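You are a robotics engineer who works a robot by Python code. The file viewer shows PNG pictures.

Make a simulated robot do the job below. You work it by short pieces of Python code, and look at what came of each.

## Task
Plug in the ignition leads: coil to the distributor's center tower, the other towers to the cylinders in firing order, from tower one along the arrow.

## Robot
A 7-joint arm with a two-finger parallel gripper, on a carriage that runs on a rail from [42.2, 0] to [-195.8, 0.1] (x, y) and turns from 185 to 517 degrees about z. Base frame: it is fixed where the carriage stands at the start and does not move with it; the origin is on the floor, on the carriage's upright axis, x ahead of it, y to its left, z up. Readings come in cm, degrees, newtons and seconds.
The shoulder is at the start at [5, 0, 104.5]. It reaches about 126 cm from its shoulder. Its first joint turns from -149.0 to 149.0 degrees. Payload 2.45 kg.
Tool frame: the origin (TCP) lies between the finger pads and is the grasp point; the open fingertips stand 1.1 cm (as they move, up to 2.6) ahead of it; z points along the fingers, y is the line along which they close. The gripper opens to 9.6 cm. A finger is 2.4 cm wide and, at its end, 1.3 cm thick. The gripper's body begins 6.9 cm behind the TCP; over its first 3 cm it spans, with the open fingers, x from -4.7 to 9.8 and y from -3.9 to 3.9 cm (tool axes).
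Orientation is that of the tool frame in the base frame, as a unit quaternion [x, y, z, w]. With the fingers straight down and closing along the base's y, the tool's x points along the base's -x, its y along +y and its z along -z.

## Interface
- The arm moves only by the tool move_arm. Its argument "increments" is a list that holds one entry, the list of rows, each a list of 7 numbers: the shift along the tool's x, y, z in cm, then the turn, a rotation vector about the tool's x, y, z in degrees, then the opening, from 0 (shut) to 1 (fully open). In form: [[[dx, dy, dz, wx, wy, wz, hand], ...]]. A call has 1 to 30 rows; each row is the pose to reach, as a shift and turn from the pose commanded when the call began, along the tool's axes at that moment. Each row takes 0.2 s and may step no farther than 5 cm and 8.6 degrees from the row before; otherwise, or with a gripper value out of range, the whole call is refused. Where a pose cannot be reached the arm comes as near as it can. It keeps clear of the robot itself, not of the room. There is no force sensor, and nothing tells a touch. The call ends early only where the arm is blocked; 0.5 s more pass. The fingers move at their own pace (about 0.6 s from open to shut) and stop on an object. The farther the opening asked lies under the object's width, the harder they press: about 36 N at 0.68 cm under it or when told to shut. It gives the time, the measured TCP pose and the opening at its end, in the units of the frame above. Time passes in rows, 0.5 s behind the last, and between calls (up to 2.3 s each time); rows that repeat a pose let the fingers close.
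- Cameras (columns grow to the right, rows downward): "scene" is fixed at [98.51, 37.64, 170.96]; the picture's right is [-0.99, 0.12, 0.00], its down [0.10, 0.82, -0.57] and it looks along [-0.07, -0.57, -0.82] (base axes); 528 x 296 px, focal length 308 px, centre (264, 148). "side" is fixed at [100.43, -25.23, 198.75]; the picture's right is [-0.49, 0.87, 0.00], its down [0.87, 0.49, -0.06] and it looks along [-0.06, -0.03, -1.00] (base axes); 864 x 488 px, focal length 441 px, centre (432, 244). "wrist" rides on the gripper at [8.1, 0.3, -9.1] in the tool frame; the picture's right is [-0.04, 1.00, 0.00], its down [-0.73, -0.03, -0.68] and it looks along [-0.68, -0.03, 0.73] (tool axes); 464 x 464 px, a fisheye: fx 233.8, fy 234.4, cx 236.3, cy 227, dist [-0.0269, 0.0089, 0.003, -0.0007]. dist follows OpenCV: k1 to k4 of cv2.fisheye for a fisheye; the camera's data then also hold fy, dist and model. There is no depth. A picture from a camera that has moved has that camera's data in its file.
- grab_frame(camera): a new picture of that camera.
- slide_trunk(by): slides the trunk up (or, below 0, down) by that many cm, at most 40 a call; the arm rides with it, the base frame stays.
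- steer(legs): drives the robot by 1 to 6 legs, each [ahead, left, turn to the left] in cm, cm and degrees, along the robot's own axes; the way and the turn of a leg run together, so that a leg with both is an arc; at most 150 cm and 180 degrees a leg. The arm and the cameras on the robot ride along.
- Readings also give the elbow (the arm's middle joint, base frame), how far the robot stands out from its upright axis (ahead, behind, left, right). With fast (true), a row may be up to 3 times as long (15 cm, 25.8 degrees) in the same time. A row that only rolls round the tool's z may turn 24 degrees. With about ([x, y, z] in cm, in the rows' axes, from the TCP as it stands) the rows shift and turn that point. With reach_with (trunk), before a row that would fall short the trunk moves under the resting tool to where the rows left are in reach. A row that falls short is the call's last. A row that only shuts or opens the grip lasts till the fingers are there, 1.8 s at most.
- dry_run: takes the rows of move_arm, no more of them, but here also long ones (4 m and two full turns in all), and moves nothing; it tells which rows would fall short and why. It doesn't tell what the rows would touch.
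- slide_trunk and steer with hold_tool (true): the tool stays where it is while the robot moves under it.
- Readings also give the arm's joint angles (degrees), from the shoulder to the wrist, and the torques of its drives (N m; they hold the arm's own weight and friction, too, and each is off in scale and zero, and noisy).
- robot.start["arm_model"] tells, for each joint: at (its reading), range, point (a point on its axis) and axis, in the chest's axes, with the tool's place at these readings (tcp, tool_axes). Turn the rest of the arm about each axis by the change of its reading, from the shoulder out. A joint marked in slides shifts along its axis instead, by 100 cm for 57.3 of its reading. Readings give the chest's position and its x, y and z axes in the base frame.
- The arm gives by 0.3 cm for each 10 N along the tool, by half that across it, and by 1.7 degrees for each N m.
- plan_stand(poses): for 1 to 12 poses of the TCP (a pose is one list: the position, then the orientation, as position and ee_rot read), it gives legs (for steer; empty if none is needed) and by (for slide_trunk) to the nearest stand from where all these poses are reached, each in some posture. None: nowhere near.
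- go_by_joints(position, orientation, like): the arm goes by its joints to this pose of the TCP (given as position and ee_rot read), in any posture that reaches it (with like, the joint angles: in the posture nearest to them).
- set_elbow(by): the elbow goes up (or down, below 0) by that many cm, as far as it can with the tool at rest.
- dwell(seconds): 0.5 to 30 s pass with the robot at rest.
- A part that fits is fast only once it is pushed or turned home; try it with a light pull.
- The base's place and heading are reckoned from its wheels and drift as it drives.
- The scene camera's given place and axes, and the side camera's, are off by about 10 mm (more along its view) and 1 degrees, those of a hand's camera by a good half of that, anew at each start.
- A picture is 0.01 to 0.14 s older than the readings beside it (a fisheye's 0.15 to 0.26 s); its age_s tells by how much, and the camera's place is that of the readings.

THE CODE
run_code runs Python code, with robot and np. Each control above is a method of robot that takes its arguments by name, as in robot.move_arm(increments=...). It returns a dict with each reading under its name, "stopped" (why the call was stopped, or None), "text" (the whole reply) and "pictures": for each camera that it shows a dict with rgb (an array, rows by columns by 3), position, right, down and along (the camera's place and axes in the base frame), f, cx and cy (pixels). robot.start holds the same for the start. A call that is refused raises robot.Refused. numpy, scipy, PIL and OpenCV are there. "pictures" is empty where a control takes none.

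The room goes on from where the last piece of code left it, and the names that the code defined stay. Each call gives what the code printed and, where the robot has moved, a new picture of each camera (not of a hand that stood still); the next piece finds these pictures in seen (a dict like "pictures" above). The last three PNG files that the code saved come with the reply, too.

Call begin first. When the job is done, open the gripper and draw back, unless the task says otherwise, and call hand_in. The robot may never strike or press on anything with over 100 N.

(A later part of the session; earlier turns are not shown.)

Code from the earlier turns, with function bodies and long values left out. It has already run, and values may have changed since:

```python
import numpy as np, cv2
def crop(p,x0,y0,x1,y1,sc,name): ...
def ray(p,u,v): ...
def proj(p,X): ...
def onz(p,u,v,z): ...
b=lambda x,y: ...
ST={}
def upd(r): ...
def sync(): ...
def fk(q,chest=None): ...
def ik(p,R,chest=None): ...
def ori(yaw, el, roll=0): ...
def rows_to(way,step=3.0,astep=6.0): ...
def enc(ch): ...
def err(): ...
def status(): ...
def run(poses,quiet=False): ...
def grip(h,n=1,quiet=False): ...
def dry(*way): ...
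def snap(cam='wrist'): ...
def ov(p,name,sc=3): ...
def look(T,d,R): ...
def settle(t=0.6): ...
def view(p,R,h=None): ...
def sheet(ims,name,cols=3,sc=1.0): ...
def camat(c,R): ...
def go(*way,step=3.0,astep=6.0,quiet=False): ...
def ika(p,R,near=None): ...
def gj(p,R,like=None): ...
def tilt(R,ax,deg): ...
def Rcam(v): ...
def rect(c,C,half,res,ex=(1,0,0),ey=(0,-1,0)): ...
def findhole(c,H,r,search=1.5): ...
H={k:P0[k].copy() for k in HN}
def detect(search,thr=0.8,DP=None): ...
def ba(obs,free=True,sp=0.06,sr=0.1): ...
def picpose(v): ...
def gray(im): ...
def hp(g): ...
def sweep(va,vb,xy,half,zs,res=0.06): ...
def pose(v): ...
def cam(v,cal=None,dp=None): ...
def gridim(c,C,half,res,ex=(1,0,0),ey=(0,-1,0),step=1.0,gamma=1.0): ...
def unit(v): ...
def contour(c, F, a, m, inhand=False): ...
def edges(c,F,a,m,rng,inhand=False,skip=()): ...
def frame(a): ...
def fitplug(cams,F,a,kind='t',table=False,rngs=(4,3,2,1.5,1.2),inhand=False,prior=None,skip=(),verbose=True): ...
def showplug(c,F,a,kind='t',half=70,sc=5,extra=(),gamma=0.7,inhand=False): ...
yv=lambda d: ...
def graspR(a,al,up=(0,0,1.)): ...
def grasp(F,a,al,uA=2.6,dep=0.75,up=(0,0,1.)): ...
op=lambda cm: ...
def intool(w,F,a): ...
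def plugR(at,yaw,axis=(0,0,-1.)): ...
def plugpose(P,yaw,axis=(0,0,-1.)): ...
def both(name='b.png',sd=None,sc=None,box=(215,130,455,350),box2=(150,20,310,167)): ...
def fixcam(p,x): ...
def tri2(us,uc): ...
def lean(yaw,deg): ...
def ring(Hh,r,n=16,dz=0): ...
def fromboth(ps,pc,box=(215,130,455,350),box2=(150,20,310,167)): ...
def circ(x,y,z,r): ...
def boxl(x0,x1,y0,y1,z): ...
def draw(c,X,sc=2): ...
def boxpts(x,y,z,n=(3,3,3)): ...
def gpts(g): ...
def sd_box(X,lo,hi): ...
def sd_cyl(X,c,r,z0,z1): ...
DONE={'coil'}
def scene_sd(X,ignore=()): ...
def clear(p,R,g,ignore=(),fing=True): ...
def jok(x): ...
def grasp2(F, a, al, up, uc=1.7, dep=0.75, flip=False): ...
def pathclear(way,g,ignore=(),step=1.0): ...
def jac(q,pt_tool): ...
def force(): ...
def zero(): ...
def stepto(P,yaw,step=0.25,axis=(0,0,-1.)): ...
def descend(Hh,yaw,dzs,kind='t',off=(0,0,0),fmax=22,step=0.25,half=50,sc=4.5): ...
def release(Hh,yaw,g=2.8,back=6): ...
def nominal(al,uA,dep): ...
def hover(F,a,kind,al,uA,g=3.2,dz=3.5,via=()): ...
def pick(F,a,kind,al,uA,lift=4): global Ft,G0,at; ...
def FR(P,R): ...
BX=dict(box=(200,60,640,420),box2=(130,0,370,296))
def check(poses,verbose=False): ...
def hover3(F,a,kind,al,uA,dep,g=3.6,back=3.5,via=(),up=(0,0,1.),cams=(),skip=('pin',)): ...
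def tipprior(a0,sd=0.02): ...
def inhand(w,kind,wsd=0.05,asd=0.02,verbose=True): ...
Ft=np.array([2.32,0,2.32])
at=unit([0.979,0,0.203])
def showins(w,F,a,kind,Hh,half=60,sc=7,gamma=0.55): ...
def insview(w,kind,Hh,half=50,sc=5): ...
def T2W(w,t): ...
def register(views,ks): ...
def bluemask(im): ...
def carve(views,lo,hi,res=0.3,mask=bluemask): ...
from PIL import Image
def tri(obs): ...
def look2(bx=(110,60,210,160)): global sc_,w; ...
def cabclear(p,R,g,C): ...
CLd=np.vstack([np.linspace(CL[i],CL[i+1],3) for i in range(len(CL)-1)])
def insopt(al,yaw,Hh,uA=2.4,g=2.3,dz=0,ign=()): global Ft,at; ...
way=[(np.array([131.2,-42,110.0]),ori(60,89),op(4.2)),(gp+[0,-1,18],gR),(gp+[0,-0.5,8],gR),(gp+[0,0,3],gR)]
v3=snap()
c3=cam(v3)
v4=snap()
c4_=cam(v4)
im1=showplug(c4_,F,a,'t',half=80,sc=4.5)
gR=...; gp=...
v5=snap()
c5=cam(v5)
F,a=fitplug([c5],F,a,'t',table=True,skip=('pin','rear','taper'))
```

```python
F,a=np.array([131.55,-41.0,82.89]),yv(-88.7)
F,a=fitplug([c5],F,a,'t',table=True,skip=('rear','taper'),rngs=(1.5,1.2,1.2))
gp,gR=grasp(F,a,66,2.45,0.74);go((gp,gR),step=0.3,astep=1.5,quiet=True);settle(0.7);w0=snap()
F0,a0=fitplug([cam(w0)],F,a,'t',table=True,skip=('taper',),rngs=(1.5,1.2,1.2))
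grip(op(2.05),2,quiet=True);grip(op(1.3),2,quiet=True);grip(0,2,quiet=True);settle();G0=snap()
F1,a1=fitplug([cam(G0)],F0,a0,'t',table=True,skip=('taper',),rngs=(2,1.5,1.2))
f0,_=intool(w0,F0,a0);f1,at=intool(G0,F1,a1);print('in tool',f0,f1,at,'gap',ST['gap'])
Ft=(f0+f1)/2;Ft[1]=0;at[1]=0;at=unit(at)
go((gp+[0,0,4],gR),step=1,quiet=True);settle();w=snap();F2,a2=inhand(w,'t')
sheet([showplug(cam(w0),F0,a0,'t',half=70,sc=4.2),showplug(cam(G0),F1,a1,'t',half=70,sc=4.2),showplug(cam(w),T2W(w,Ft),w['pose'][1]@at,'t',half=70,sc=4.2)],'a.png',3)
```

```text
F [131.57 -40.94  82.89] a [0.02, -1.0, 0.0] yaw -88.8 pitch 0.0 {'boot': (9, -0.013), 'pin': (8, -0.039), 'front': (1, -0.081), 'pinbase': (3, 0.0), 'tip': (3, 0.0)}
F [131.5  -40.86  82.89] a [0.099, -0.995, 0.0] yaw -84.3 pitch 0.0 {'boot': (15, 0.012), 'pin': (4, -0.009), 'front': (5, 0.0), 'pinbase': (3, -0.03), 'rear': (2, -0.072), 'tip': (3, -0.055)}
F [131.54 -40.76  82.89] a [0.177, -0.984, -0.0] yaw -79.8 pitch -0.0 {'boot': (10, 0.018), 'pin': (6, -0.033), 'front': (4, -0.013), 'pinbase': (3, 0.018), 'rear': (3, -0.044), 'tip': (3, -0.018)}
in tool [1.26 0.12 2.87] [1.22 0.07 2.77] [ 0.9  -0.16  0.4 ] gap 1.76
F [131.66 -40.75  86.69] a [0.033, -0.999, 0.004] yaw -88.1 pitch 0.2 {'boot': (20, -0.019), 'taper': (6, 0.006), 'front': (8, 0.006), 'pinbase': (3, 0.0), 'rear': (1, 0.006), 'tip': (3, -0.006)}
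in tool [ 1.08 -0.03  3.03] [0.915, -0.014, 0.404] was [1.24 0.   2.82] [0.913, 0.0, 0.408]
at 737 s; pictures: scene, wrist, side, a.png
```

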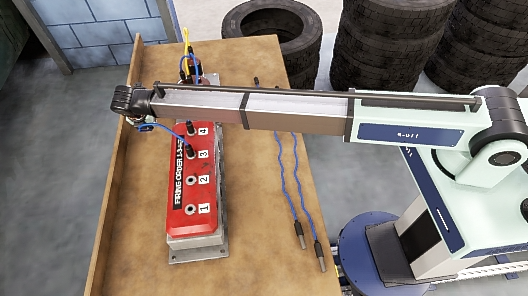

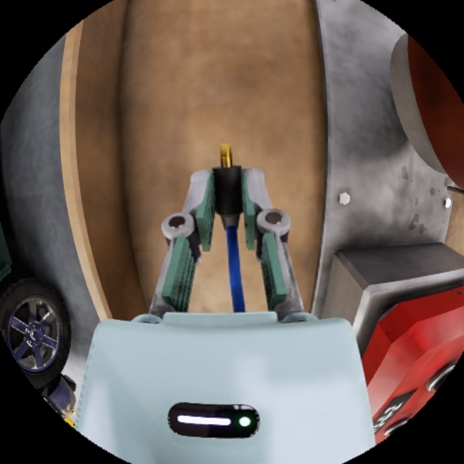

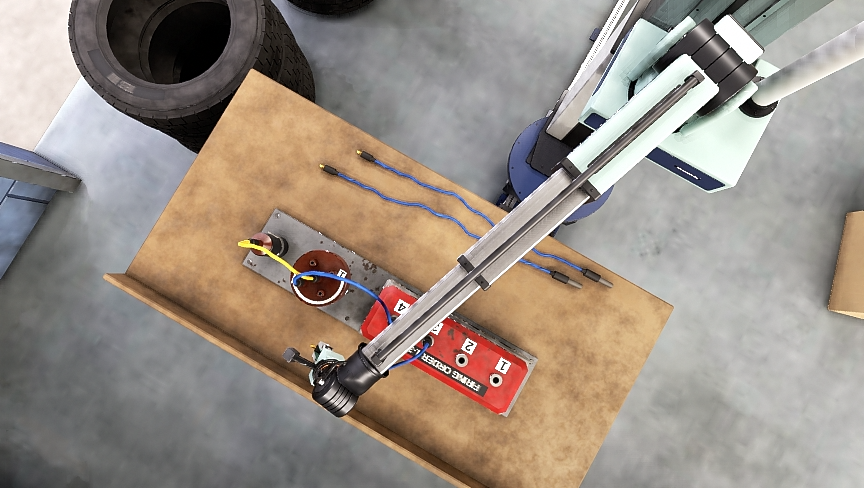

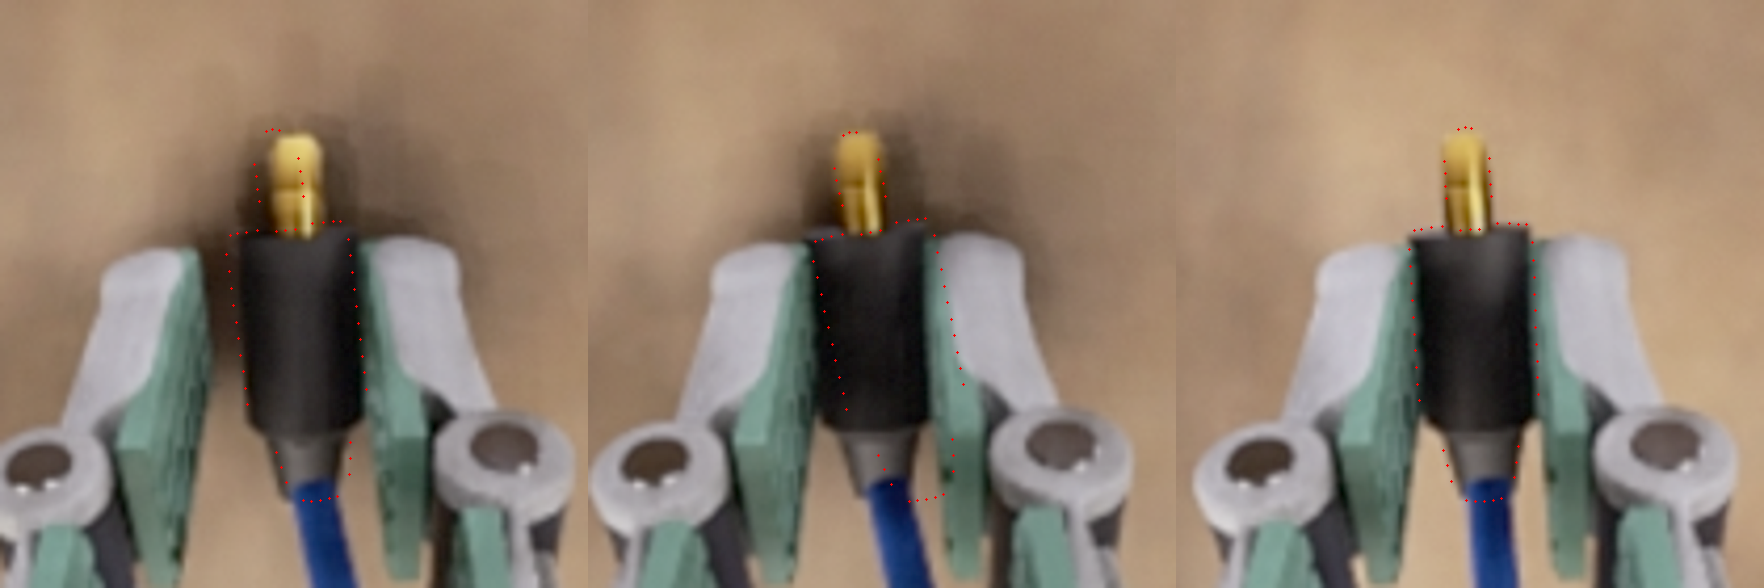

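```python
Ft=np.array([1.24,0,2.82])-0.06*at
way=[FR(np.array([130.5,-38,96.]),ori(91,105)),FR(np.array([127,-33,110.]),ori(91,95)),FR(np.array([122,-25,123.]),ori(80,90)),FR(np.array([120.5,-22,125.]),ori(20,86)),FR(np.array([122,-21,125.]),ori(-45,86))]
print(pathclear(way,1.8),[ika(*w_[:2]).round() for w_ in way])
go(*way,step=1.5,astep=4);settle(1.5)
both('b.png',box=(260,230,520,488),box2=(90,0,290,200))
```

```text
((3.16, 'c4P', 5), 0, 75) [array([  19.,   90.,   26.,  -14.,  -85., -110.]), array([  20.,  100.,   25.,   -5.,  -98., -111.]), array([  17.,  109.,   24.,   -0., -109.,  -97.]), array([  16.,  111.,   23.,    2., -108.,  -35.]), array([  15.,  111.,   23.,   -2., -107.,   29.])]
p [122.88 -21.82 127.88] err [ 0.18 -0.12  0.01] [0.19 0.08 0.19] gap 1.76 q [  14.9  110.8   11.6   11.6   -1.9 -107.4   29.4] chest [ 38.34   0.07 118.82]
at 752 s; pictures: scene, wrist, side, b.png
```

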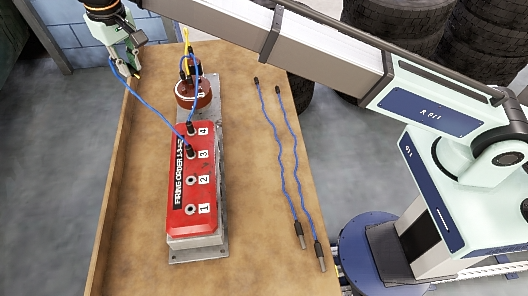

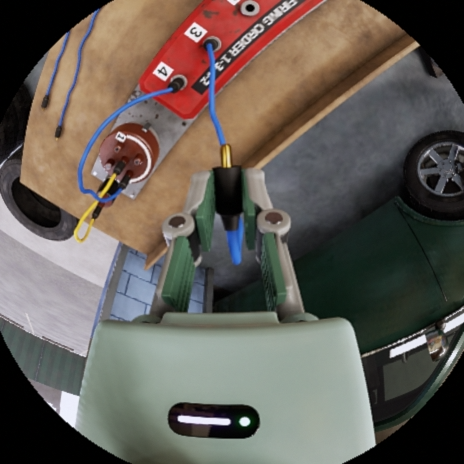

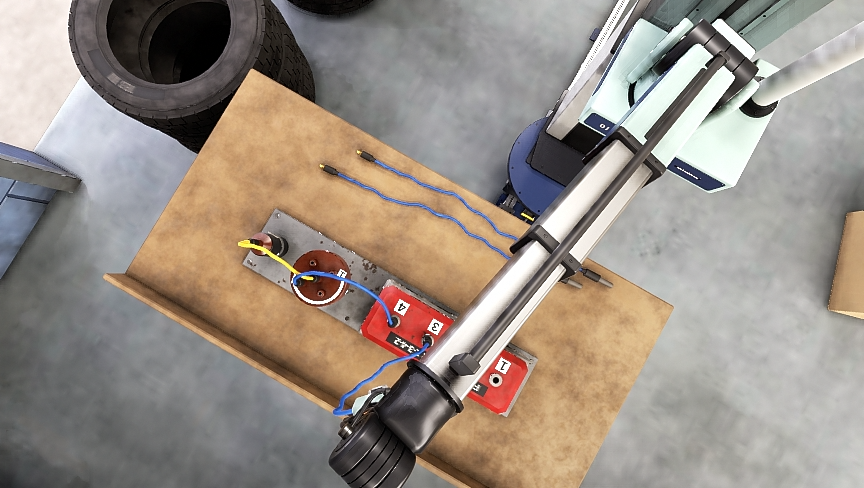

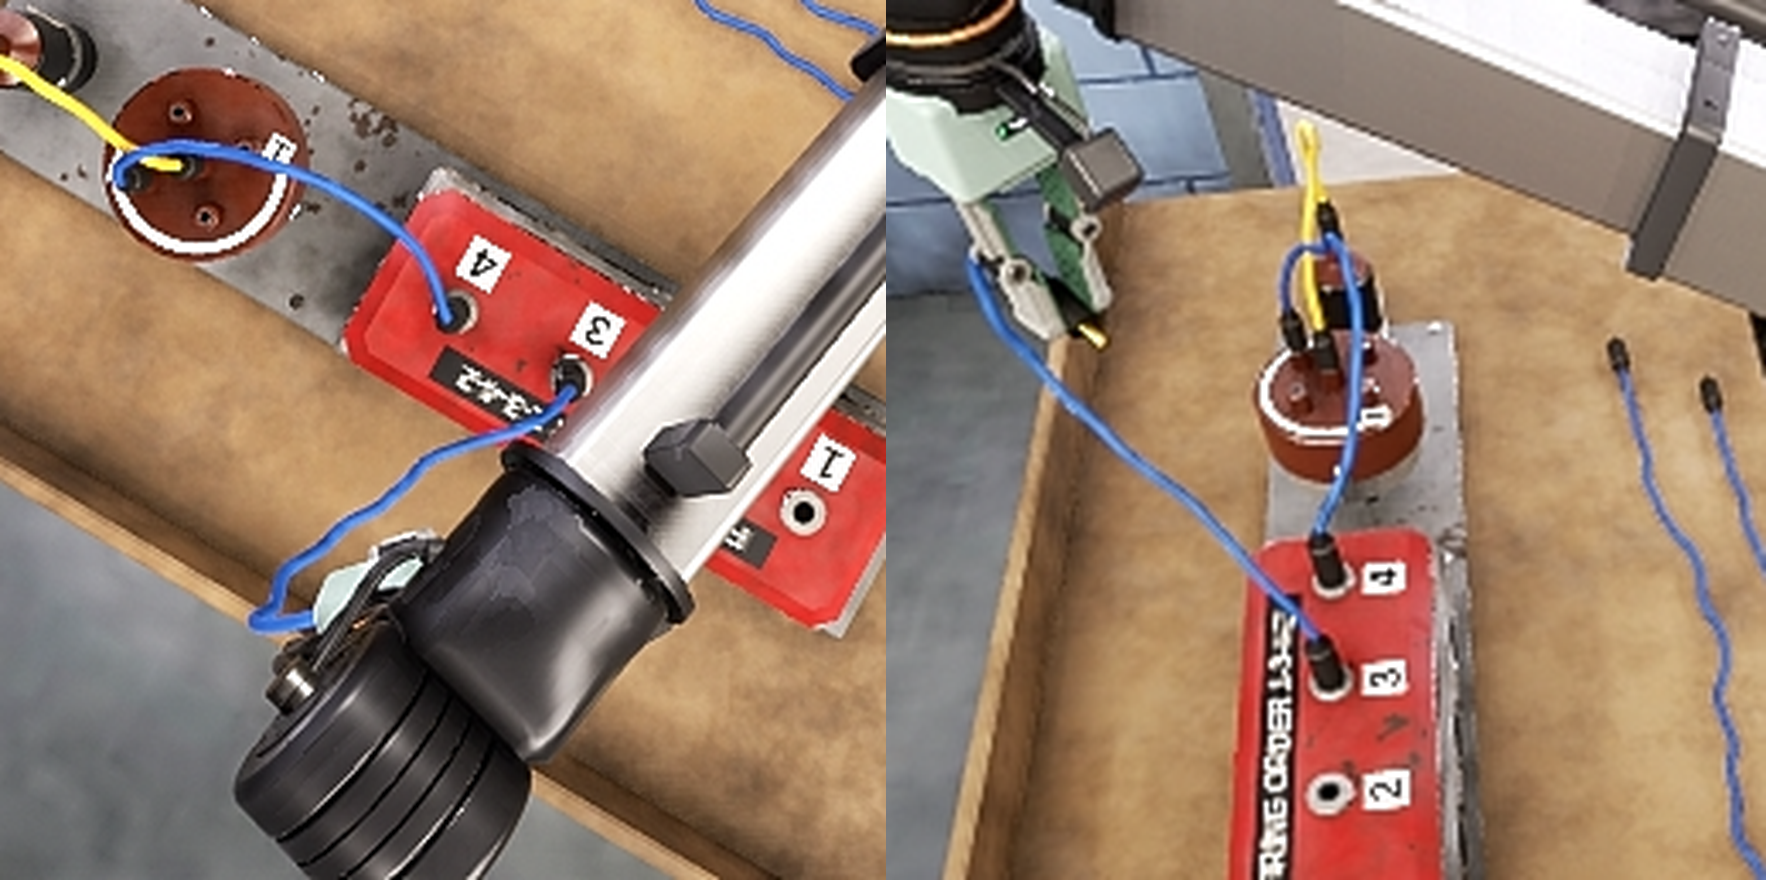

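```python
YW=-123
way=[FR(np.array([123.5,-22,122.]),ori(-90,80)),FR(np.array([125,-25,118.]),ori(-120,68)),FR(np.array([124,-33,111.]),ori(YW,42))]
print(pathclear(way,1.8),[ika(*w_[:2]).round() for w_ in way])
go(*way,step=1.5,astep=4);settle(1.5)
both('b.png',box=(260,230,520,488),box2=(90,0,290,200))
```

```text
((11.75, 'c4P', 0), 31, 32) [array([  13.,  108.,   23.,  -10., -106.,   74.]), array([  12.,  104.,   25.,  -22., -110.,  101.]), array([  12.,   96.,   27.,  -47., -110.,  100.])]
p [124.92 -31.93 113.63] err [ 0.22 -0.01 -0.12] [0.19 0.21 0.05] gap 1.76 q [  11.7   95.8   13.3   13.3  -47.3 -109.9  100. ] chest [ 38.34   0.07 118.82]
at 760 s; pictures: scene, wrist, side, b.png
```

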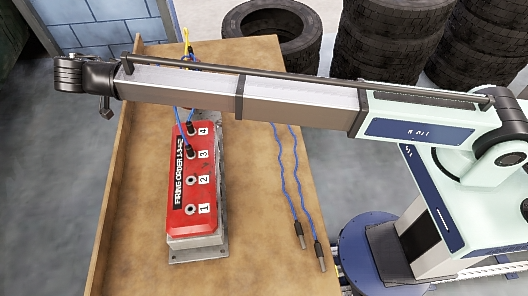

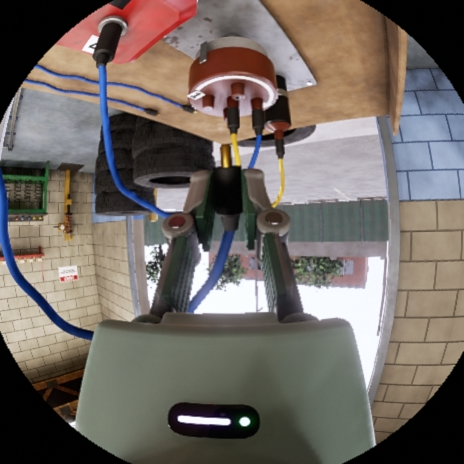

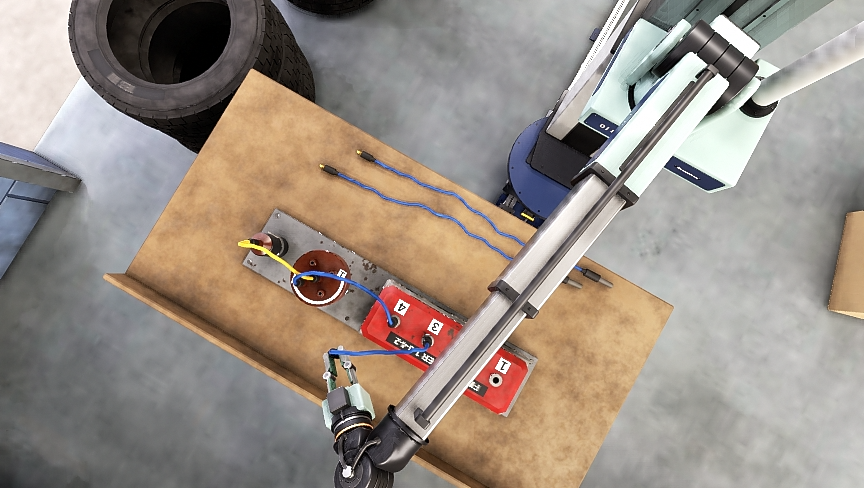

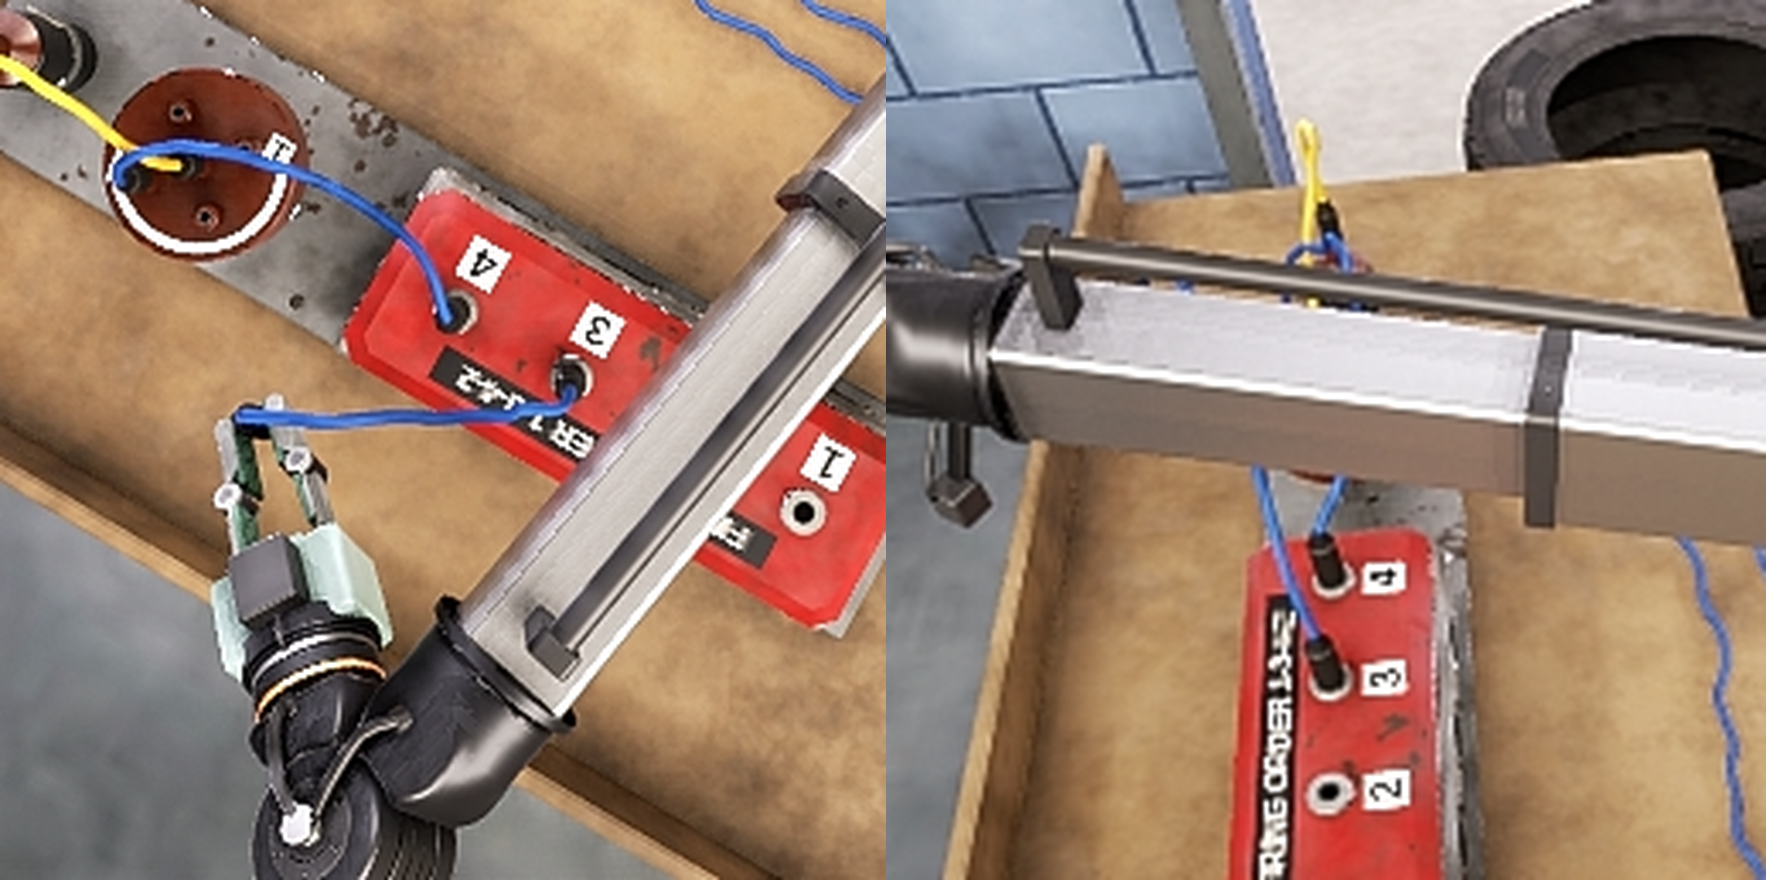

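```python
Hh=H['TB']
way=[plugpose(Hh+[2,3,6.5],YW),plugpose(Hh+[0,0,3.5],YW),plugpose(Hh+[0,0,2.3],YW)]
print(pathclear(way,1.8),[ika(*w_[:2]).round() for w_ in way])
go(*way,step=1.0,astep=3);settle(1);w=snap()
F2,a2=inhand(w,'t');print('F2-H',F2-Hh,a2)
sheet([showins(w,T2W(w,Ft),w['pose'][1]@at,'t',Hh)],'a.png',1)
both('b.png',box=(260,230,480,450),box2=(90,30,250,190))
```

```text
((2.23, 'ctrP', 0), 16, 19) [array([  15.,   88.,   26.,  -64., -106.,  100.]), array([  17.,   86.,   25.,  -64., -103.,  100.]), array([  17.,   85.,   26.,  -64., -103.,  101.])]
p [118.89 -42.68 102.41] err [-0.    0.09 -0.14] [ 0.05 -0.15 -0.14] gap 1.76 q [  17.    85.3   12.7   12.7  -63.9 -102.7  101.2] chest [ 38.34   0.07 118.82]
F [117.76 -44.44 100.21] a [-0.003, 0.017, -1.0] yaw 100.4 pitch -89.0 {'boot': (20, -0.019), 'taper': (6, -0.032), 'front': (8, 0.01), 'pinbase': (3, 0.0), 'rear': (4, 0.0), 'tip': (3, -0.018)}
in tool [ 1.17 -0.04  2.87] [0.917, -0.013, 0.398] was [1.19 0.   2.8 ] [0.913, 0.0, 0.408]
F2-H [-0.    0.06  2.18] [-0.    0.02 -1.  ]
at 768 s; pictures: scene, wrist, side, a.png, b.png
```

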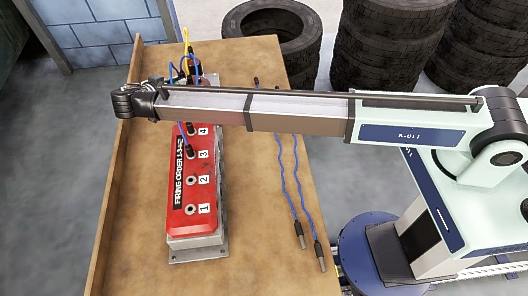

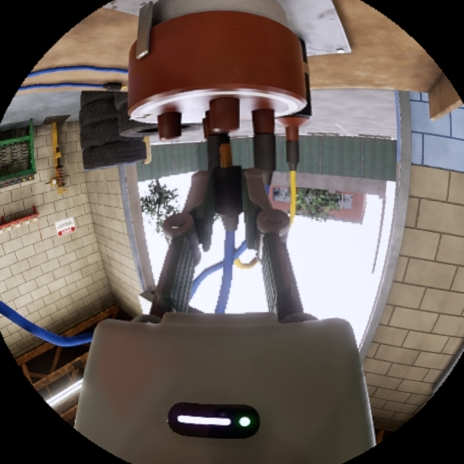

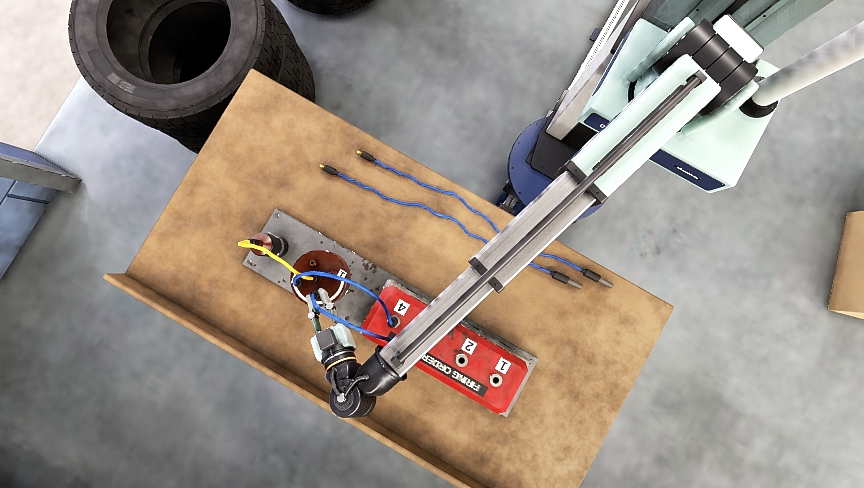

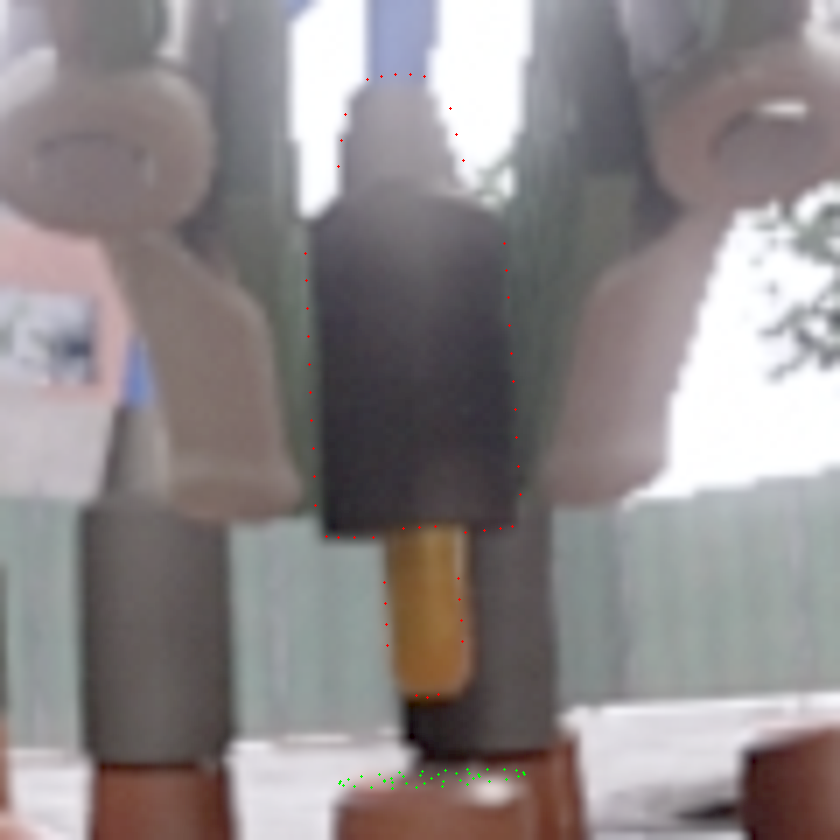

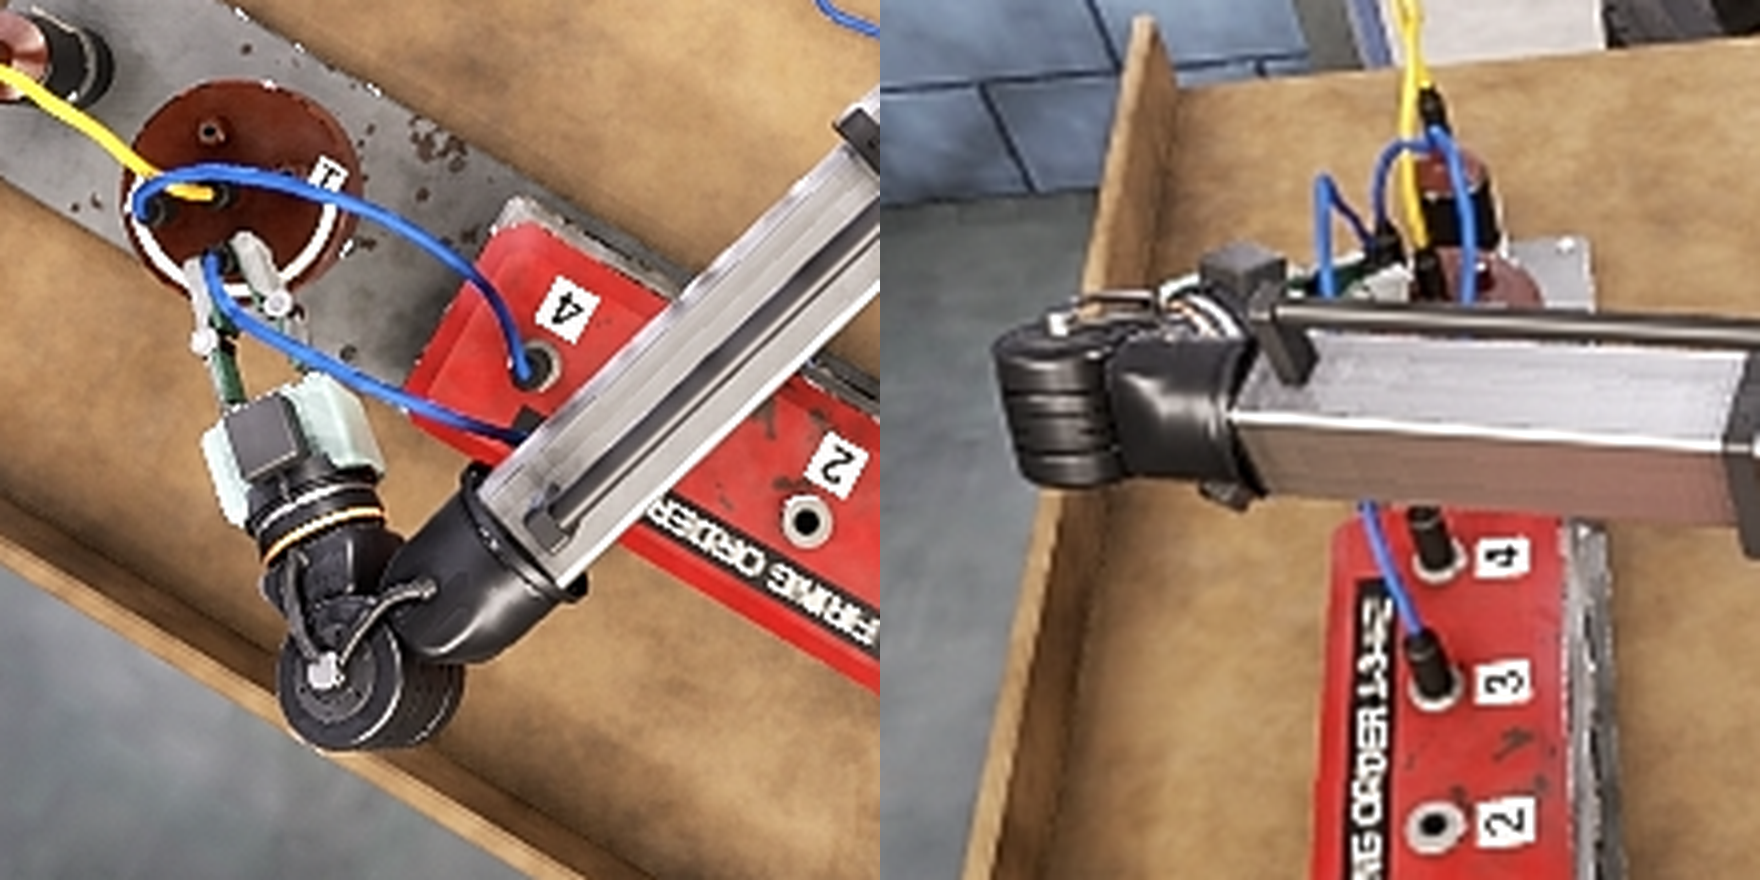

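```python
go(plugpose(Hh+[0,0,1.8],YW),step=0.25,quiet=True);settle();zero()
w=descend(Hh,YW,(1.3,0.9,0.5,0.2),'t',fmax=14)
```

```text
cmd [117.77 -44.5   99.33] F-cmd [ 0.08  0.12 -0.1 ] force on tool [-0.3 -0.1  0.2] rot [ 0.05 -0.15 -0.14] gap 1.76
cmd [117.77 -44.5   98.93] F-cmd [0.11 0.01 0.05] force on tool [ 0.2 -2.9  4.4] rot [-0.27 -0.15  0.04] gap 1.76
cmd [117.77 -44.5   98.53] F-cmd [ 0.11 -0.01 -0.02] force on tool [ 0.6 -3.6  5.9] rot [-0.38 -0.09 -0.08] gap 1.76
cmd [117.77 -44.5   98.23] F-cmd [ 0.12 -0.03  0.13] force on tool [ 0.6 -4.2  8.6] rot [-0.62 -0.04  0.05] gap 1.76
at 780 s; pictures: scene, wrist, side, a.png
```

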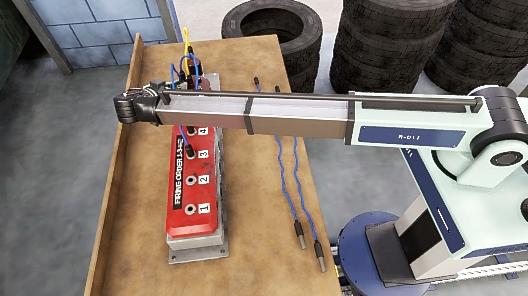

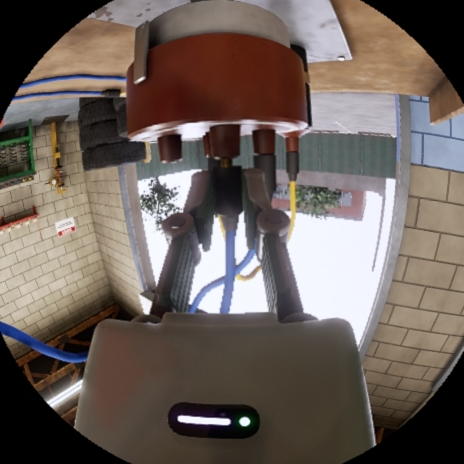

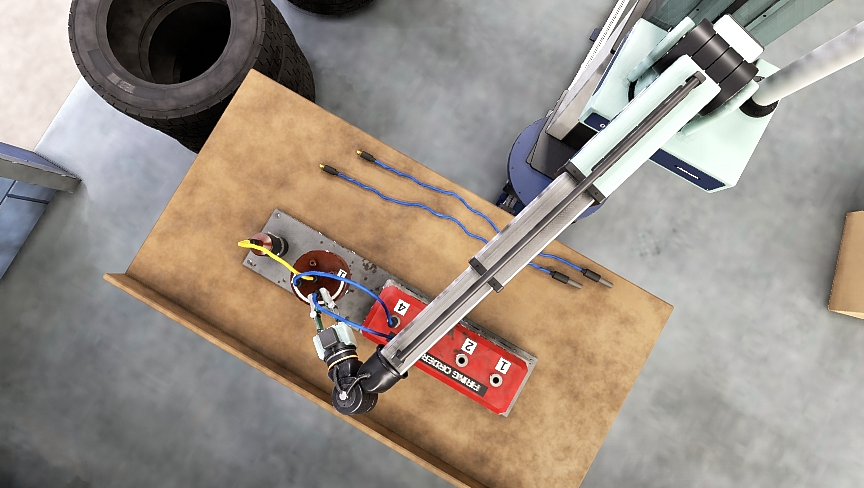

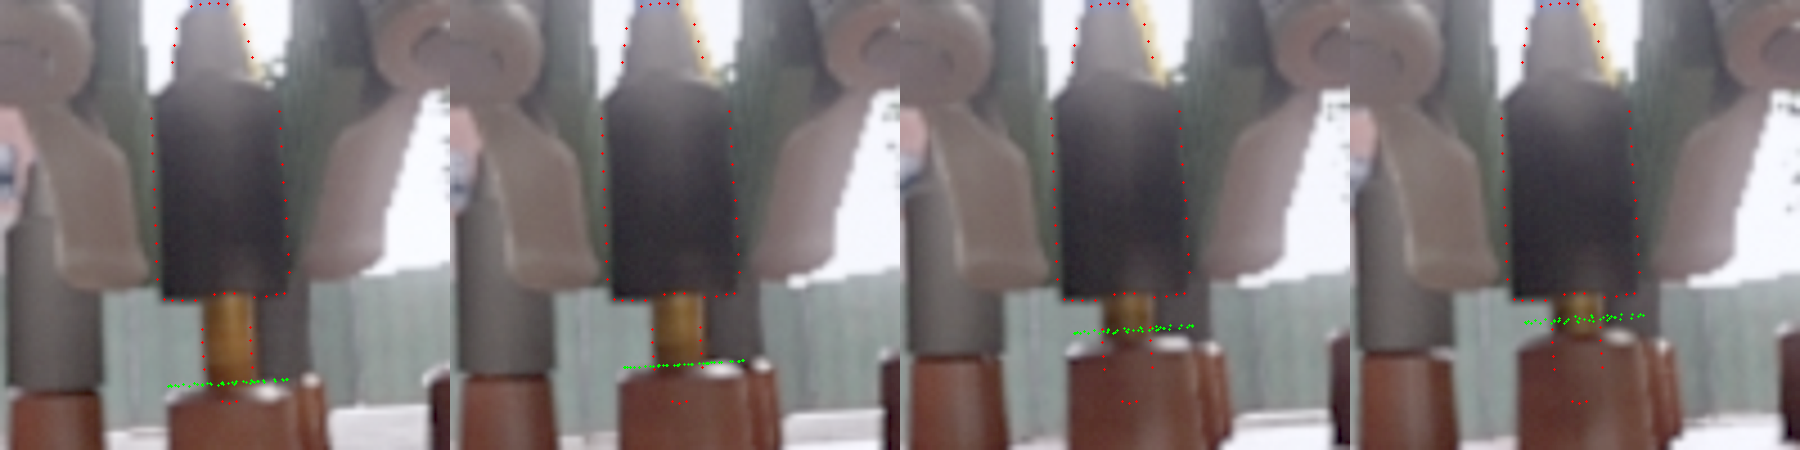

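```python
OFF=np.array([0.0,-0.1,0])
w=descend(Hh,YW,(-0.1,-0.35,-0.6,-0.85),'t',off=OFF,fmax=22)
```

```text
cmd [117.77 -44.6   97.93] F-cmd [0.06 0.16 0.2 ] force on tool [-0.9  1.   9. ] rot [-0.34  0.04 -0.16] gap 1.76
cmd [117.77 -44.6   97.68] F-cmd [0.06 0.17 0.29] force on tool [-0.8  0.6  9.9] rot [-0.39  0.01 -0.25] gap 1.76
cmd [117.77 -44.6   97.43] F-cmd [0.12 0.23 0.54] force on tool [-0.4  0.  16.3] rot [-0.82  0.07 -0.18] gap 1.76
cmd [117.77 -44.6   97.18] F-cmd [0.06 0.14 0.77] force on tool [ 0.5 -0.6 20.2] rot [-0.94  0.07 -0.08] gap 1.76
at 784 s; pictures: scene, wrist, side, a.png
```

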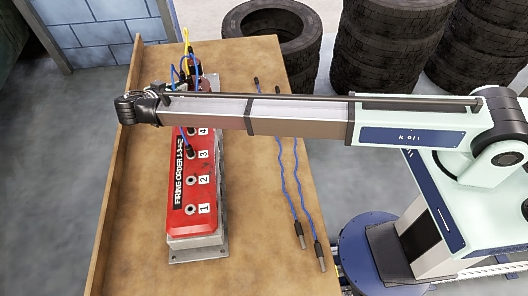

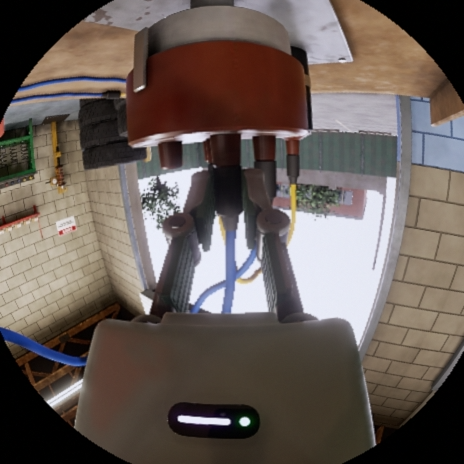

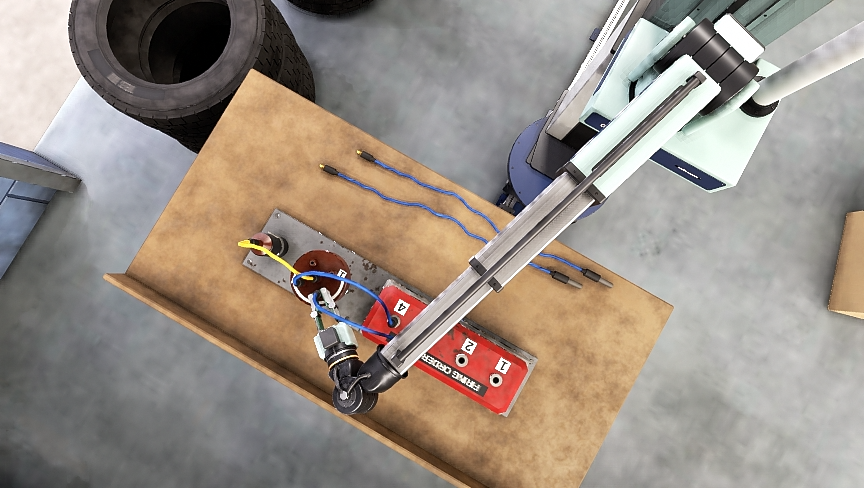

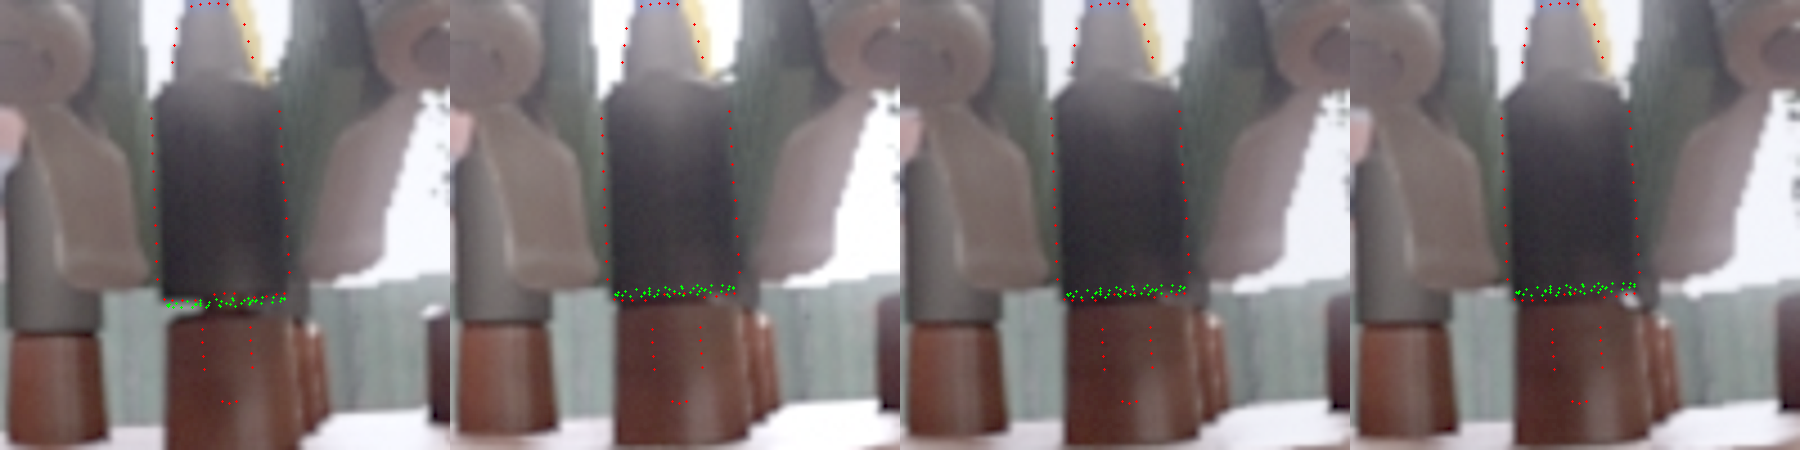

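```python
w=descend(Hh,YW,(-0.1,0.25),'t',off=OFF,fmax=22)
```

```text
cmd [117.77 -44.6   97.93] F-cmd [ 0.13  0.19 -0.01] force on tool [-1.1  0.6  5.5] rot [-0.39  0.01 -0.25] gap 1.76
cmd [117.77 -44.6   98.28] F-cmd [ 0.14  0.12 -0.31] force on tool [-2.2  1.  -4. ] rot [ 0.26  0.   -0.24] gap 1.76
at 787 s; pictures: scene, wrist, side, a.png
```

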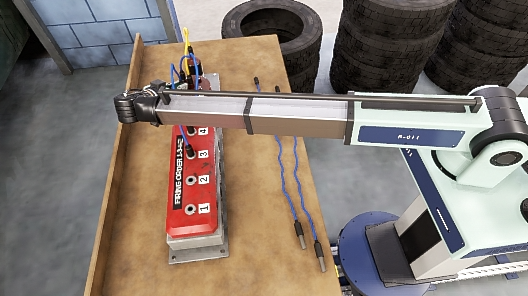

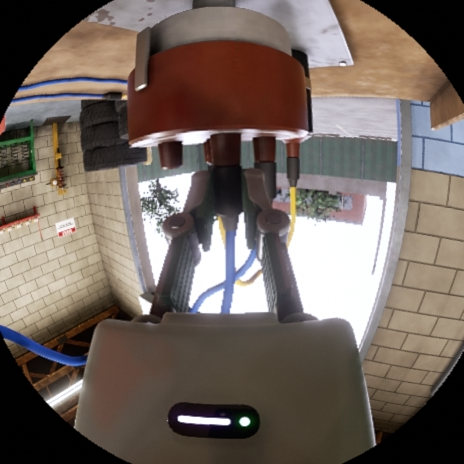

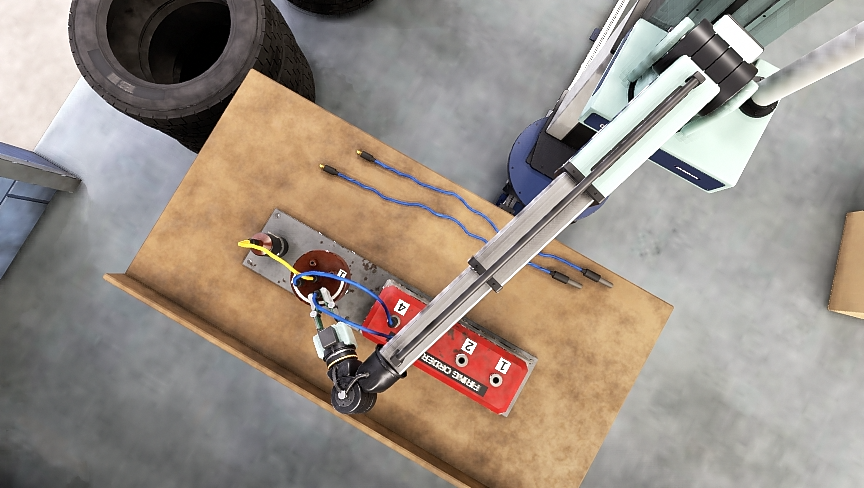

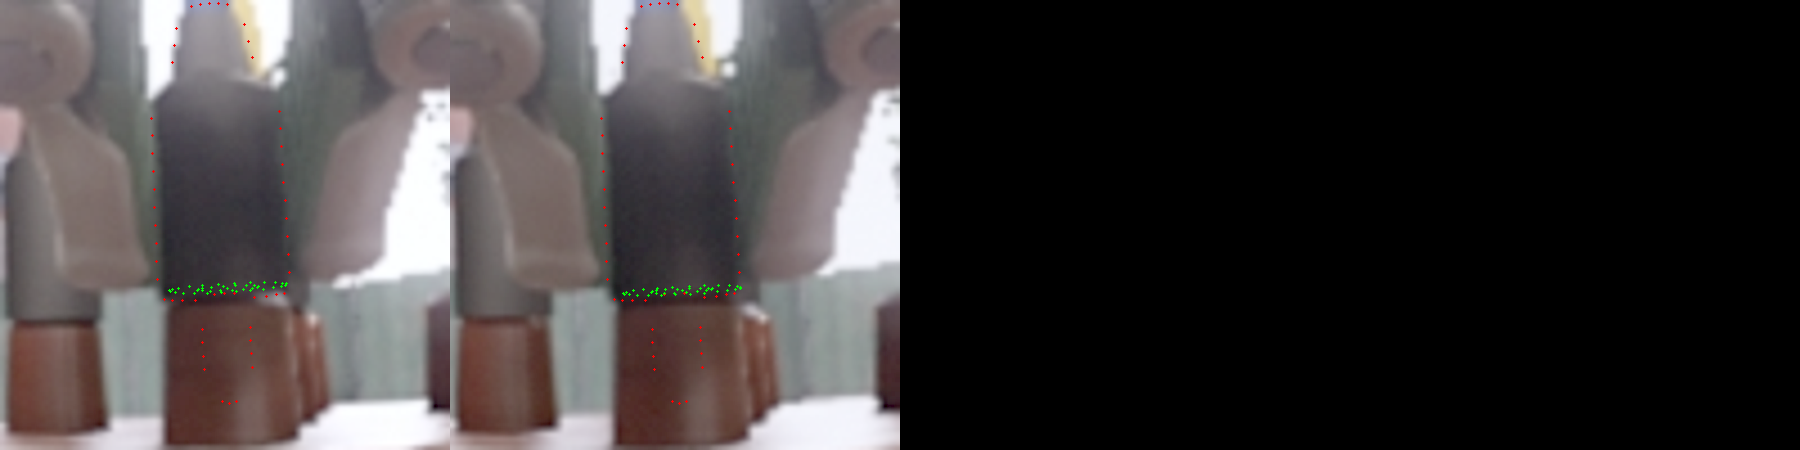

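```python
w=release(Hh+OFF,YW,2.5,5);DONE.add('TB')
wTB=w
Image.fromarray(w['rgb']).crop((130,60,330,260)).rotate(180).resize((900,900),Image.LANCZOS).save('a.png')
way=[(ST['cp']+[4,1,3],ori(-115,35)),(np.array([128,-36,114.]),ori(-90,55)),(np.array([127,-34,123.]),ori(-40,75))]
print(pathclear(way,2.5),[ika(*w_[:2]).round() for w_ in way])
go(*way,step=1.5,astep=5);settle(1.5)
both('b.png',**BX)
```

```text
((3.71, 'TBP', 0), 0, 30) [array([ 14.,  89.,  26., -54., -99.,  97.]), array([ 16.,  98.,  24., -34., -88.,  72.]), array([ 21., 107.,  24.,  -5., -92.,  18.])]
p [127.06 -33.92 123.01] err [0.06 0.08 0.01] [0.09 0.05 0.03] gap 2.52 q [ 21.  106.5  12.2  12.2  -4.8 -92.3  18.1] chest [ 38.47  -0.   118.77]
at 797 s; pictures: scene, wrist, side, a.png, b.png
```

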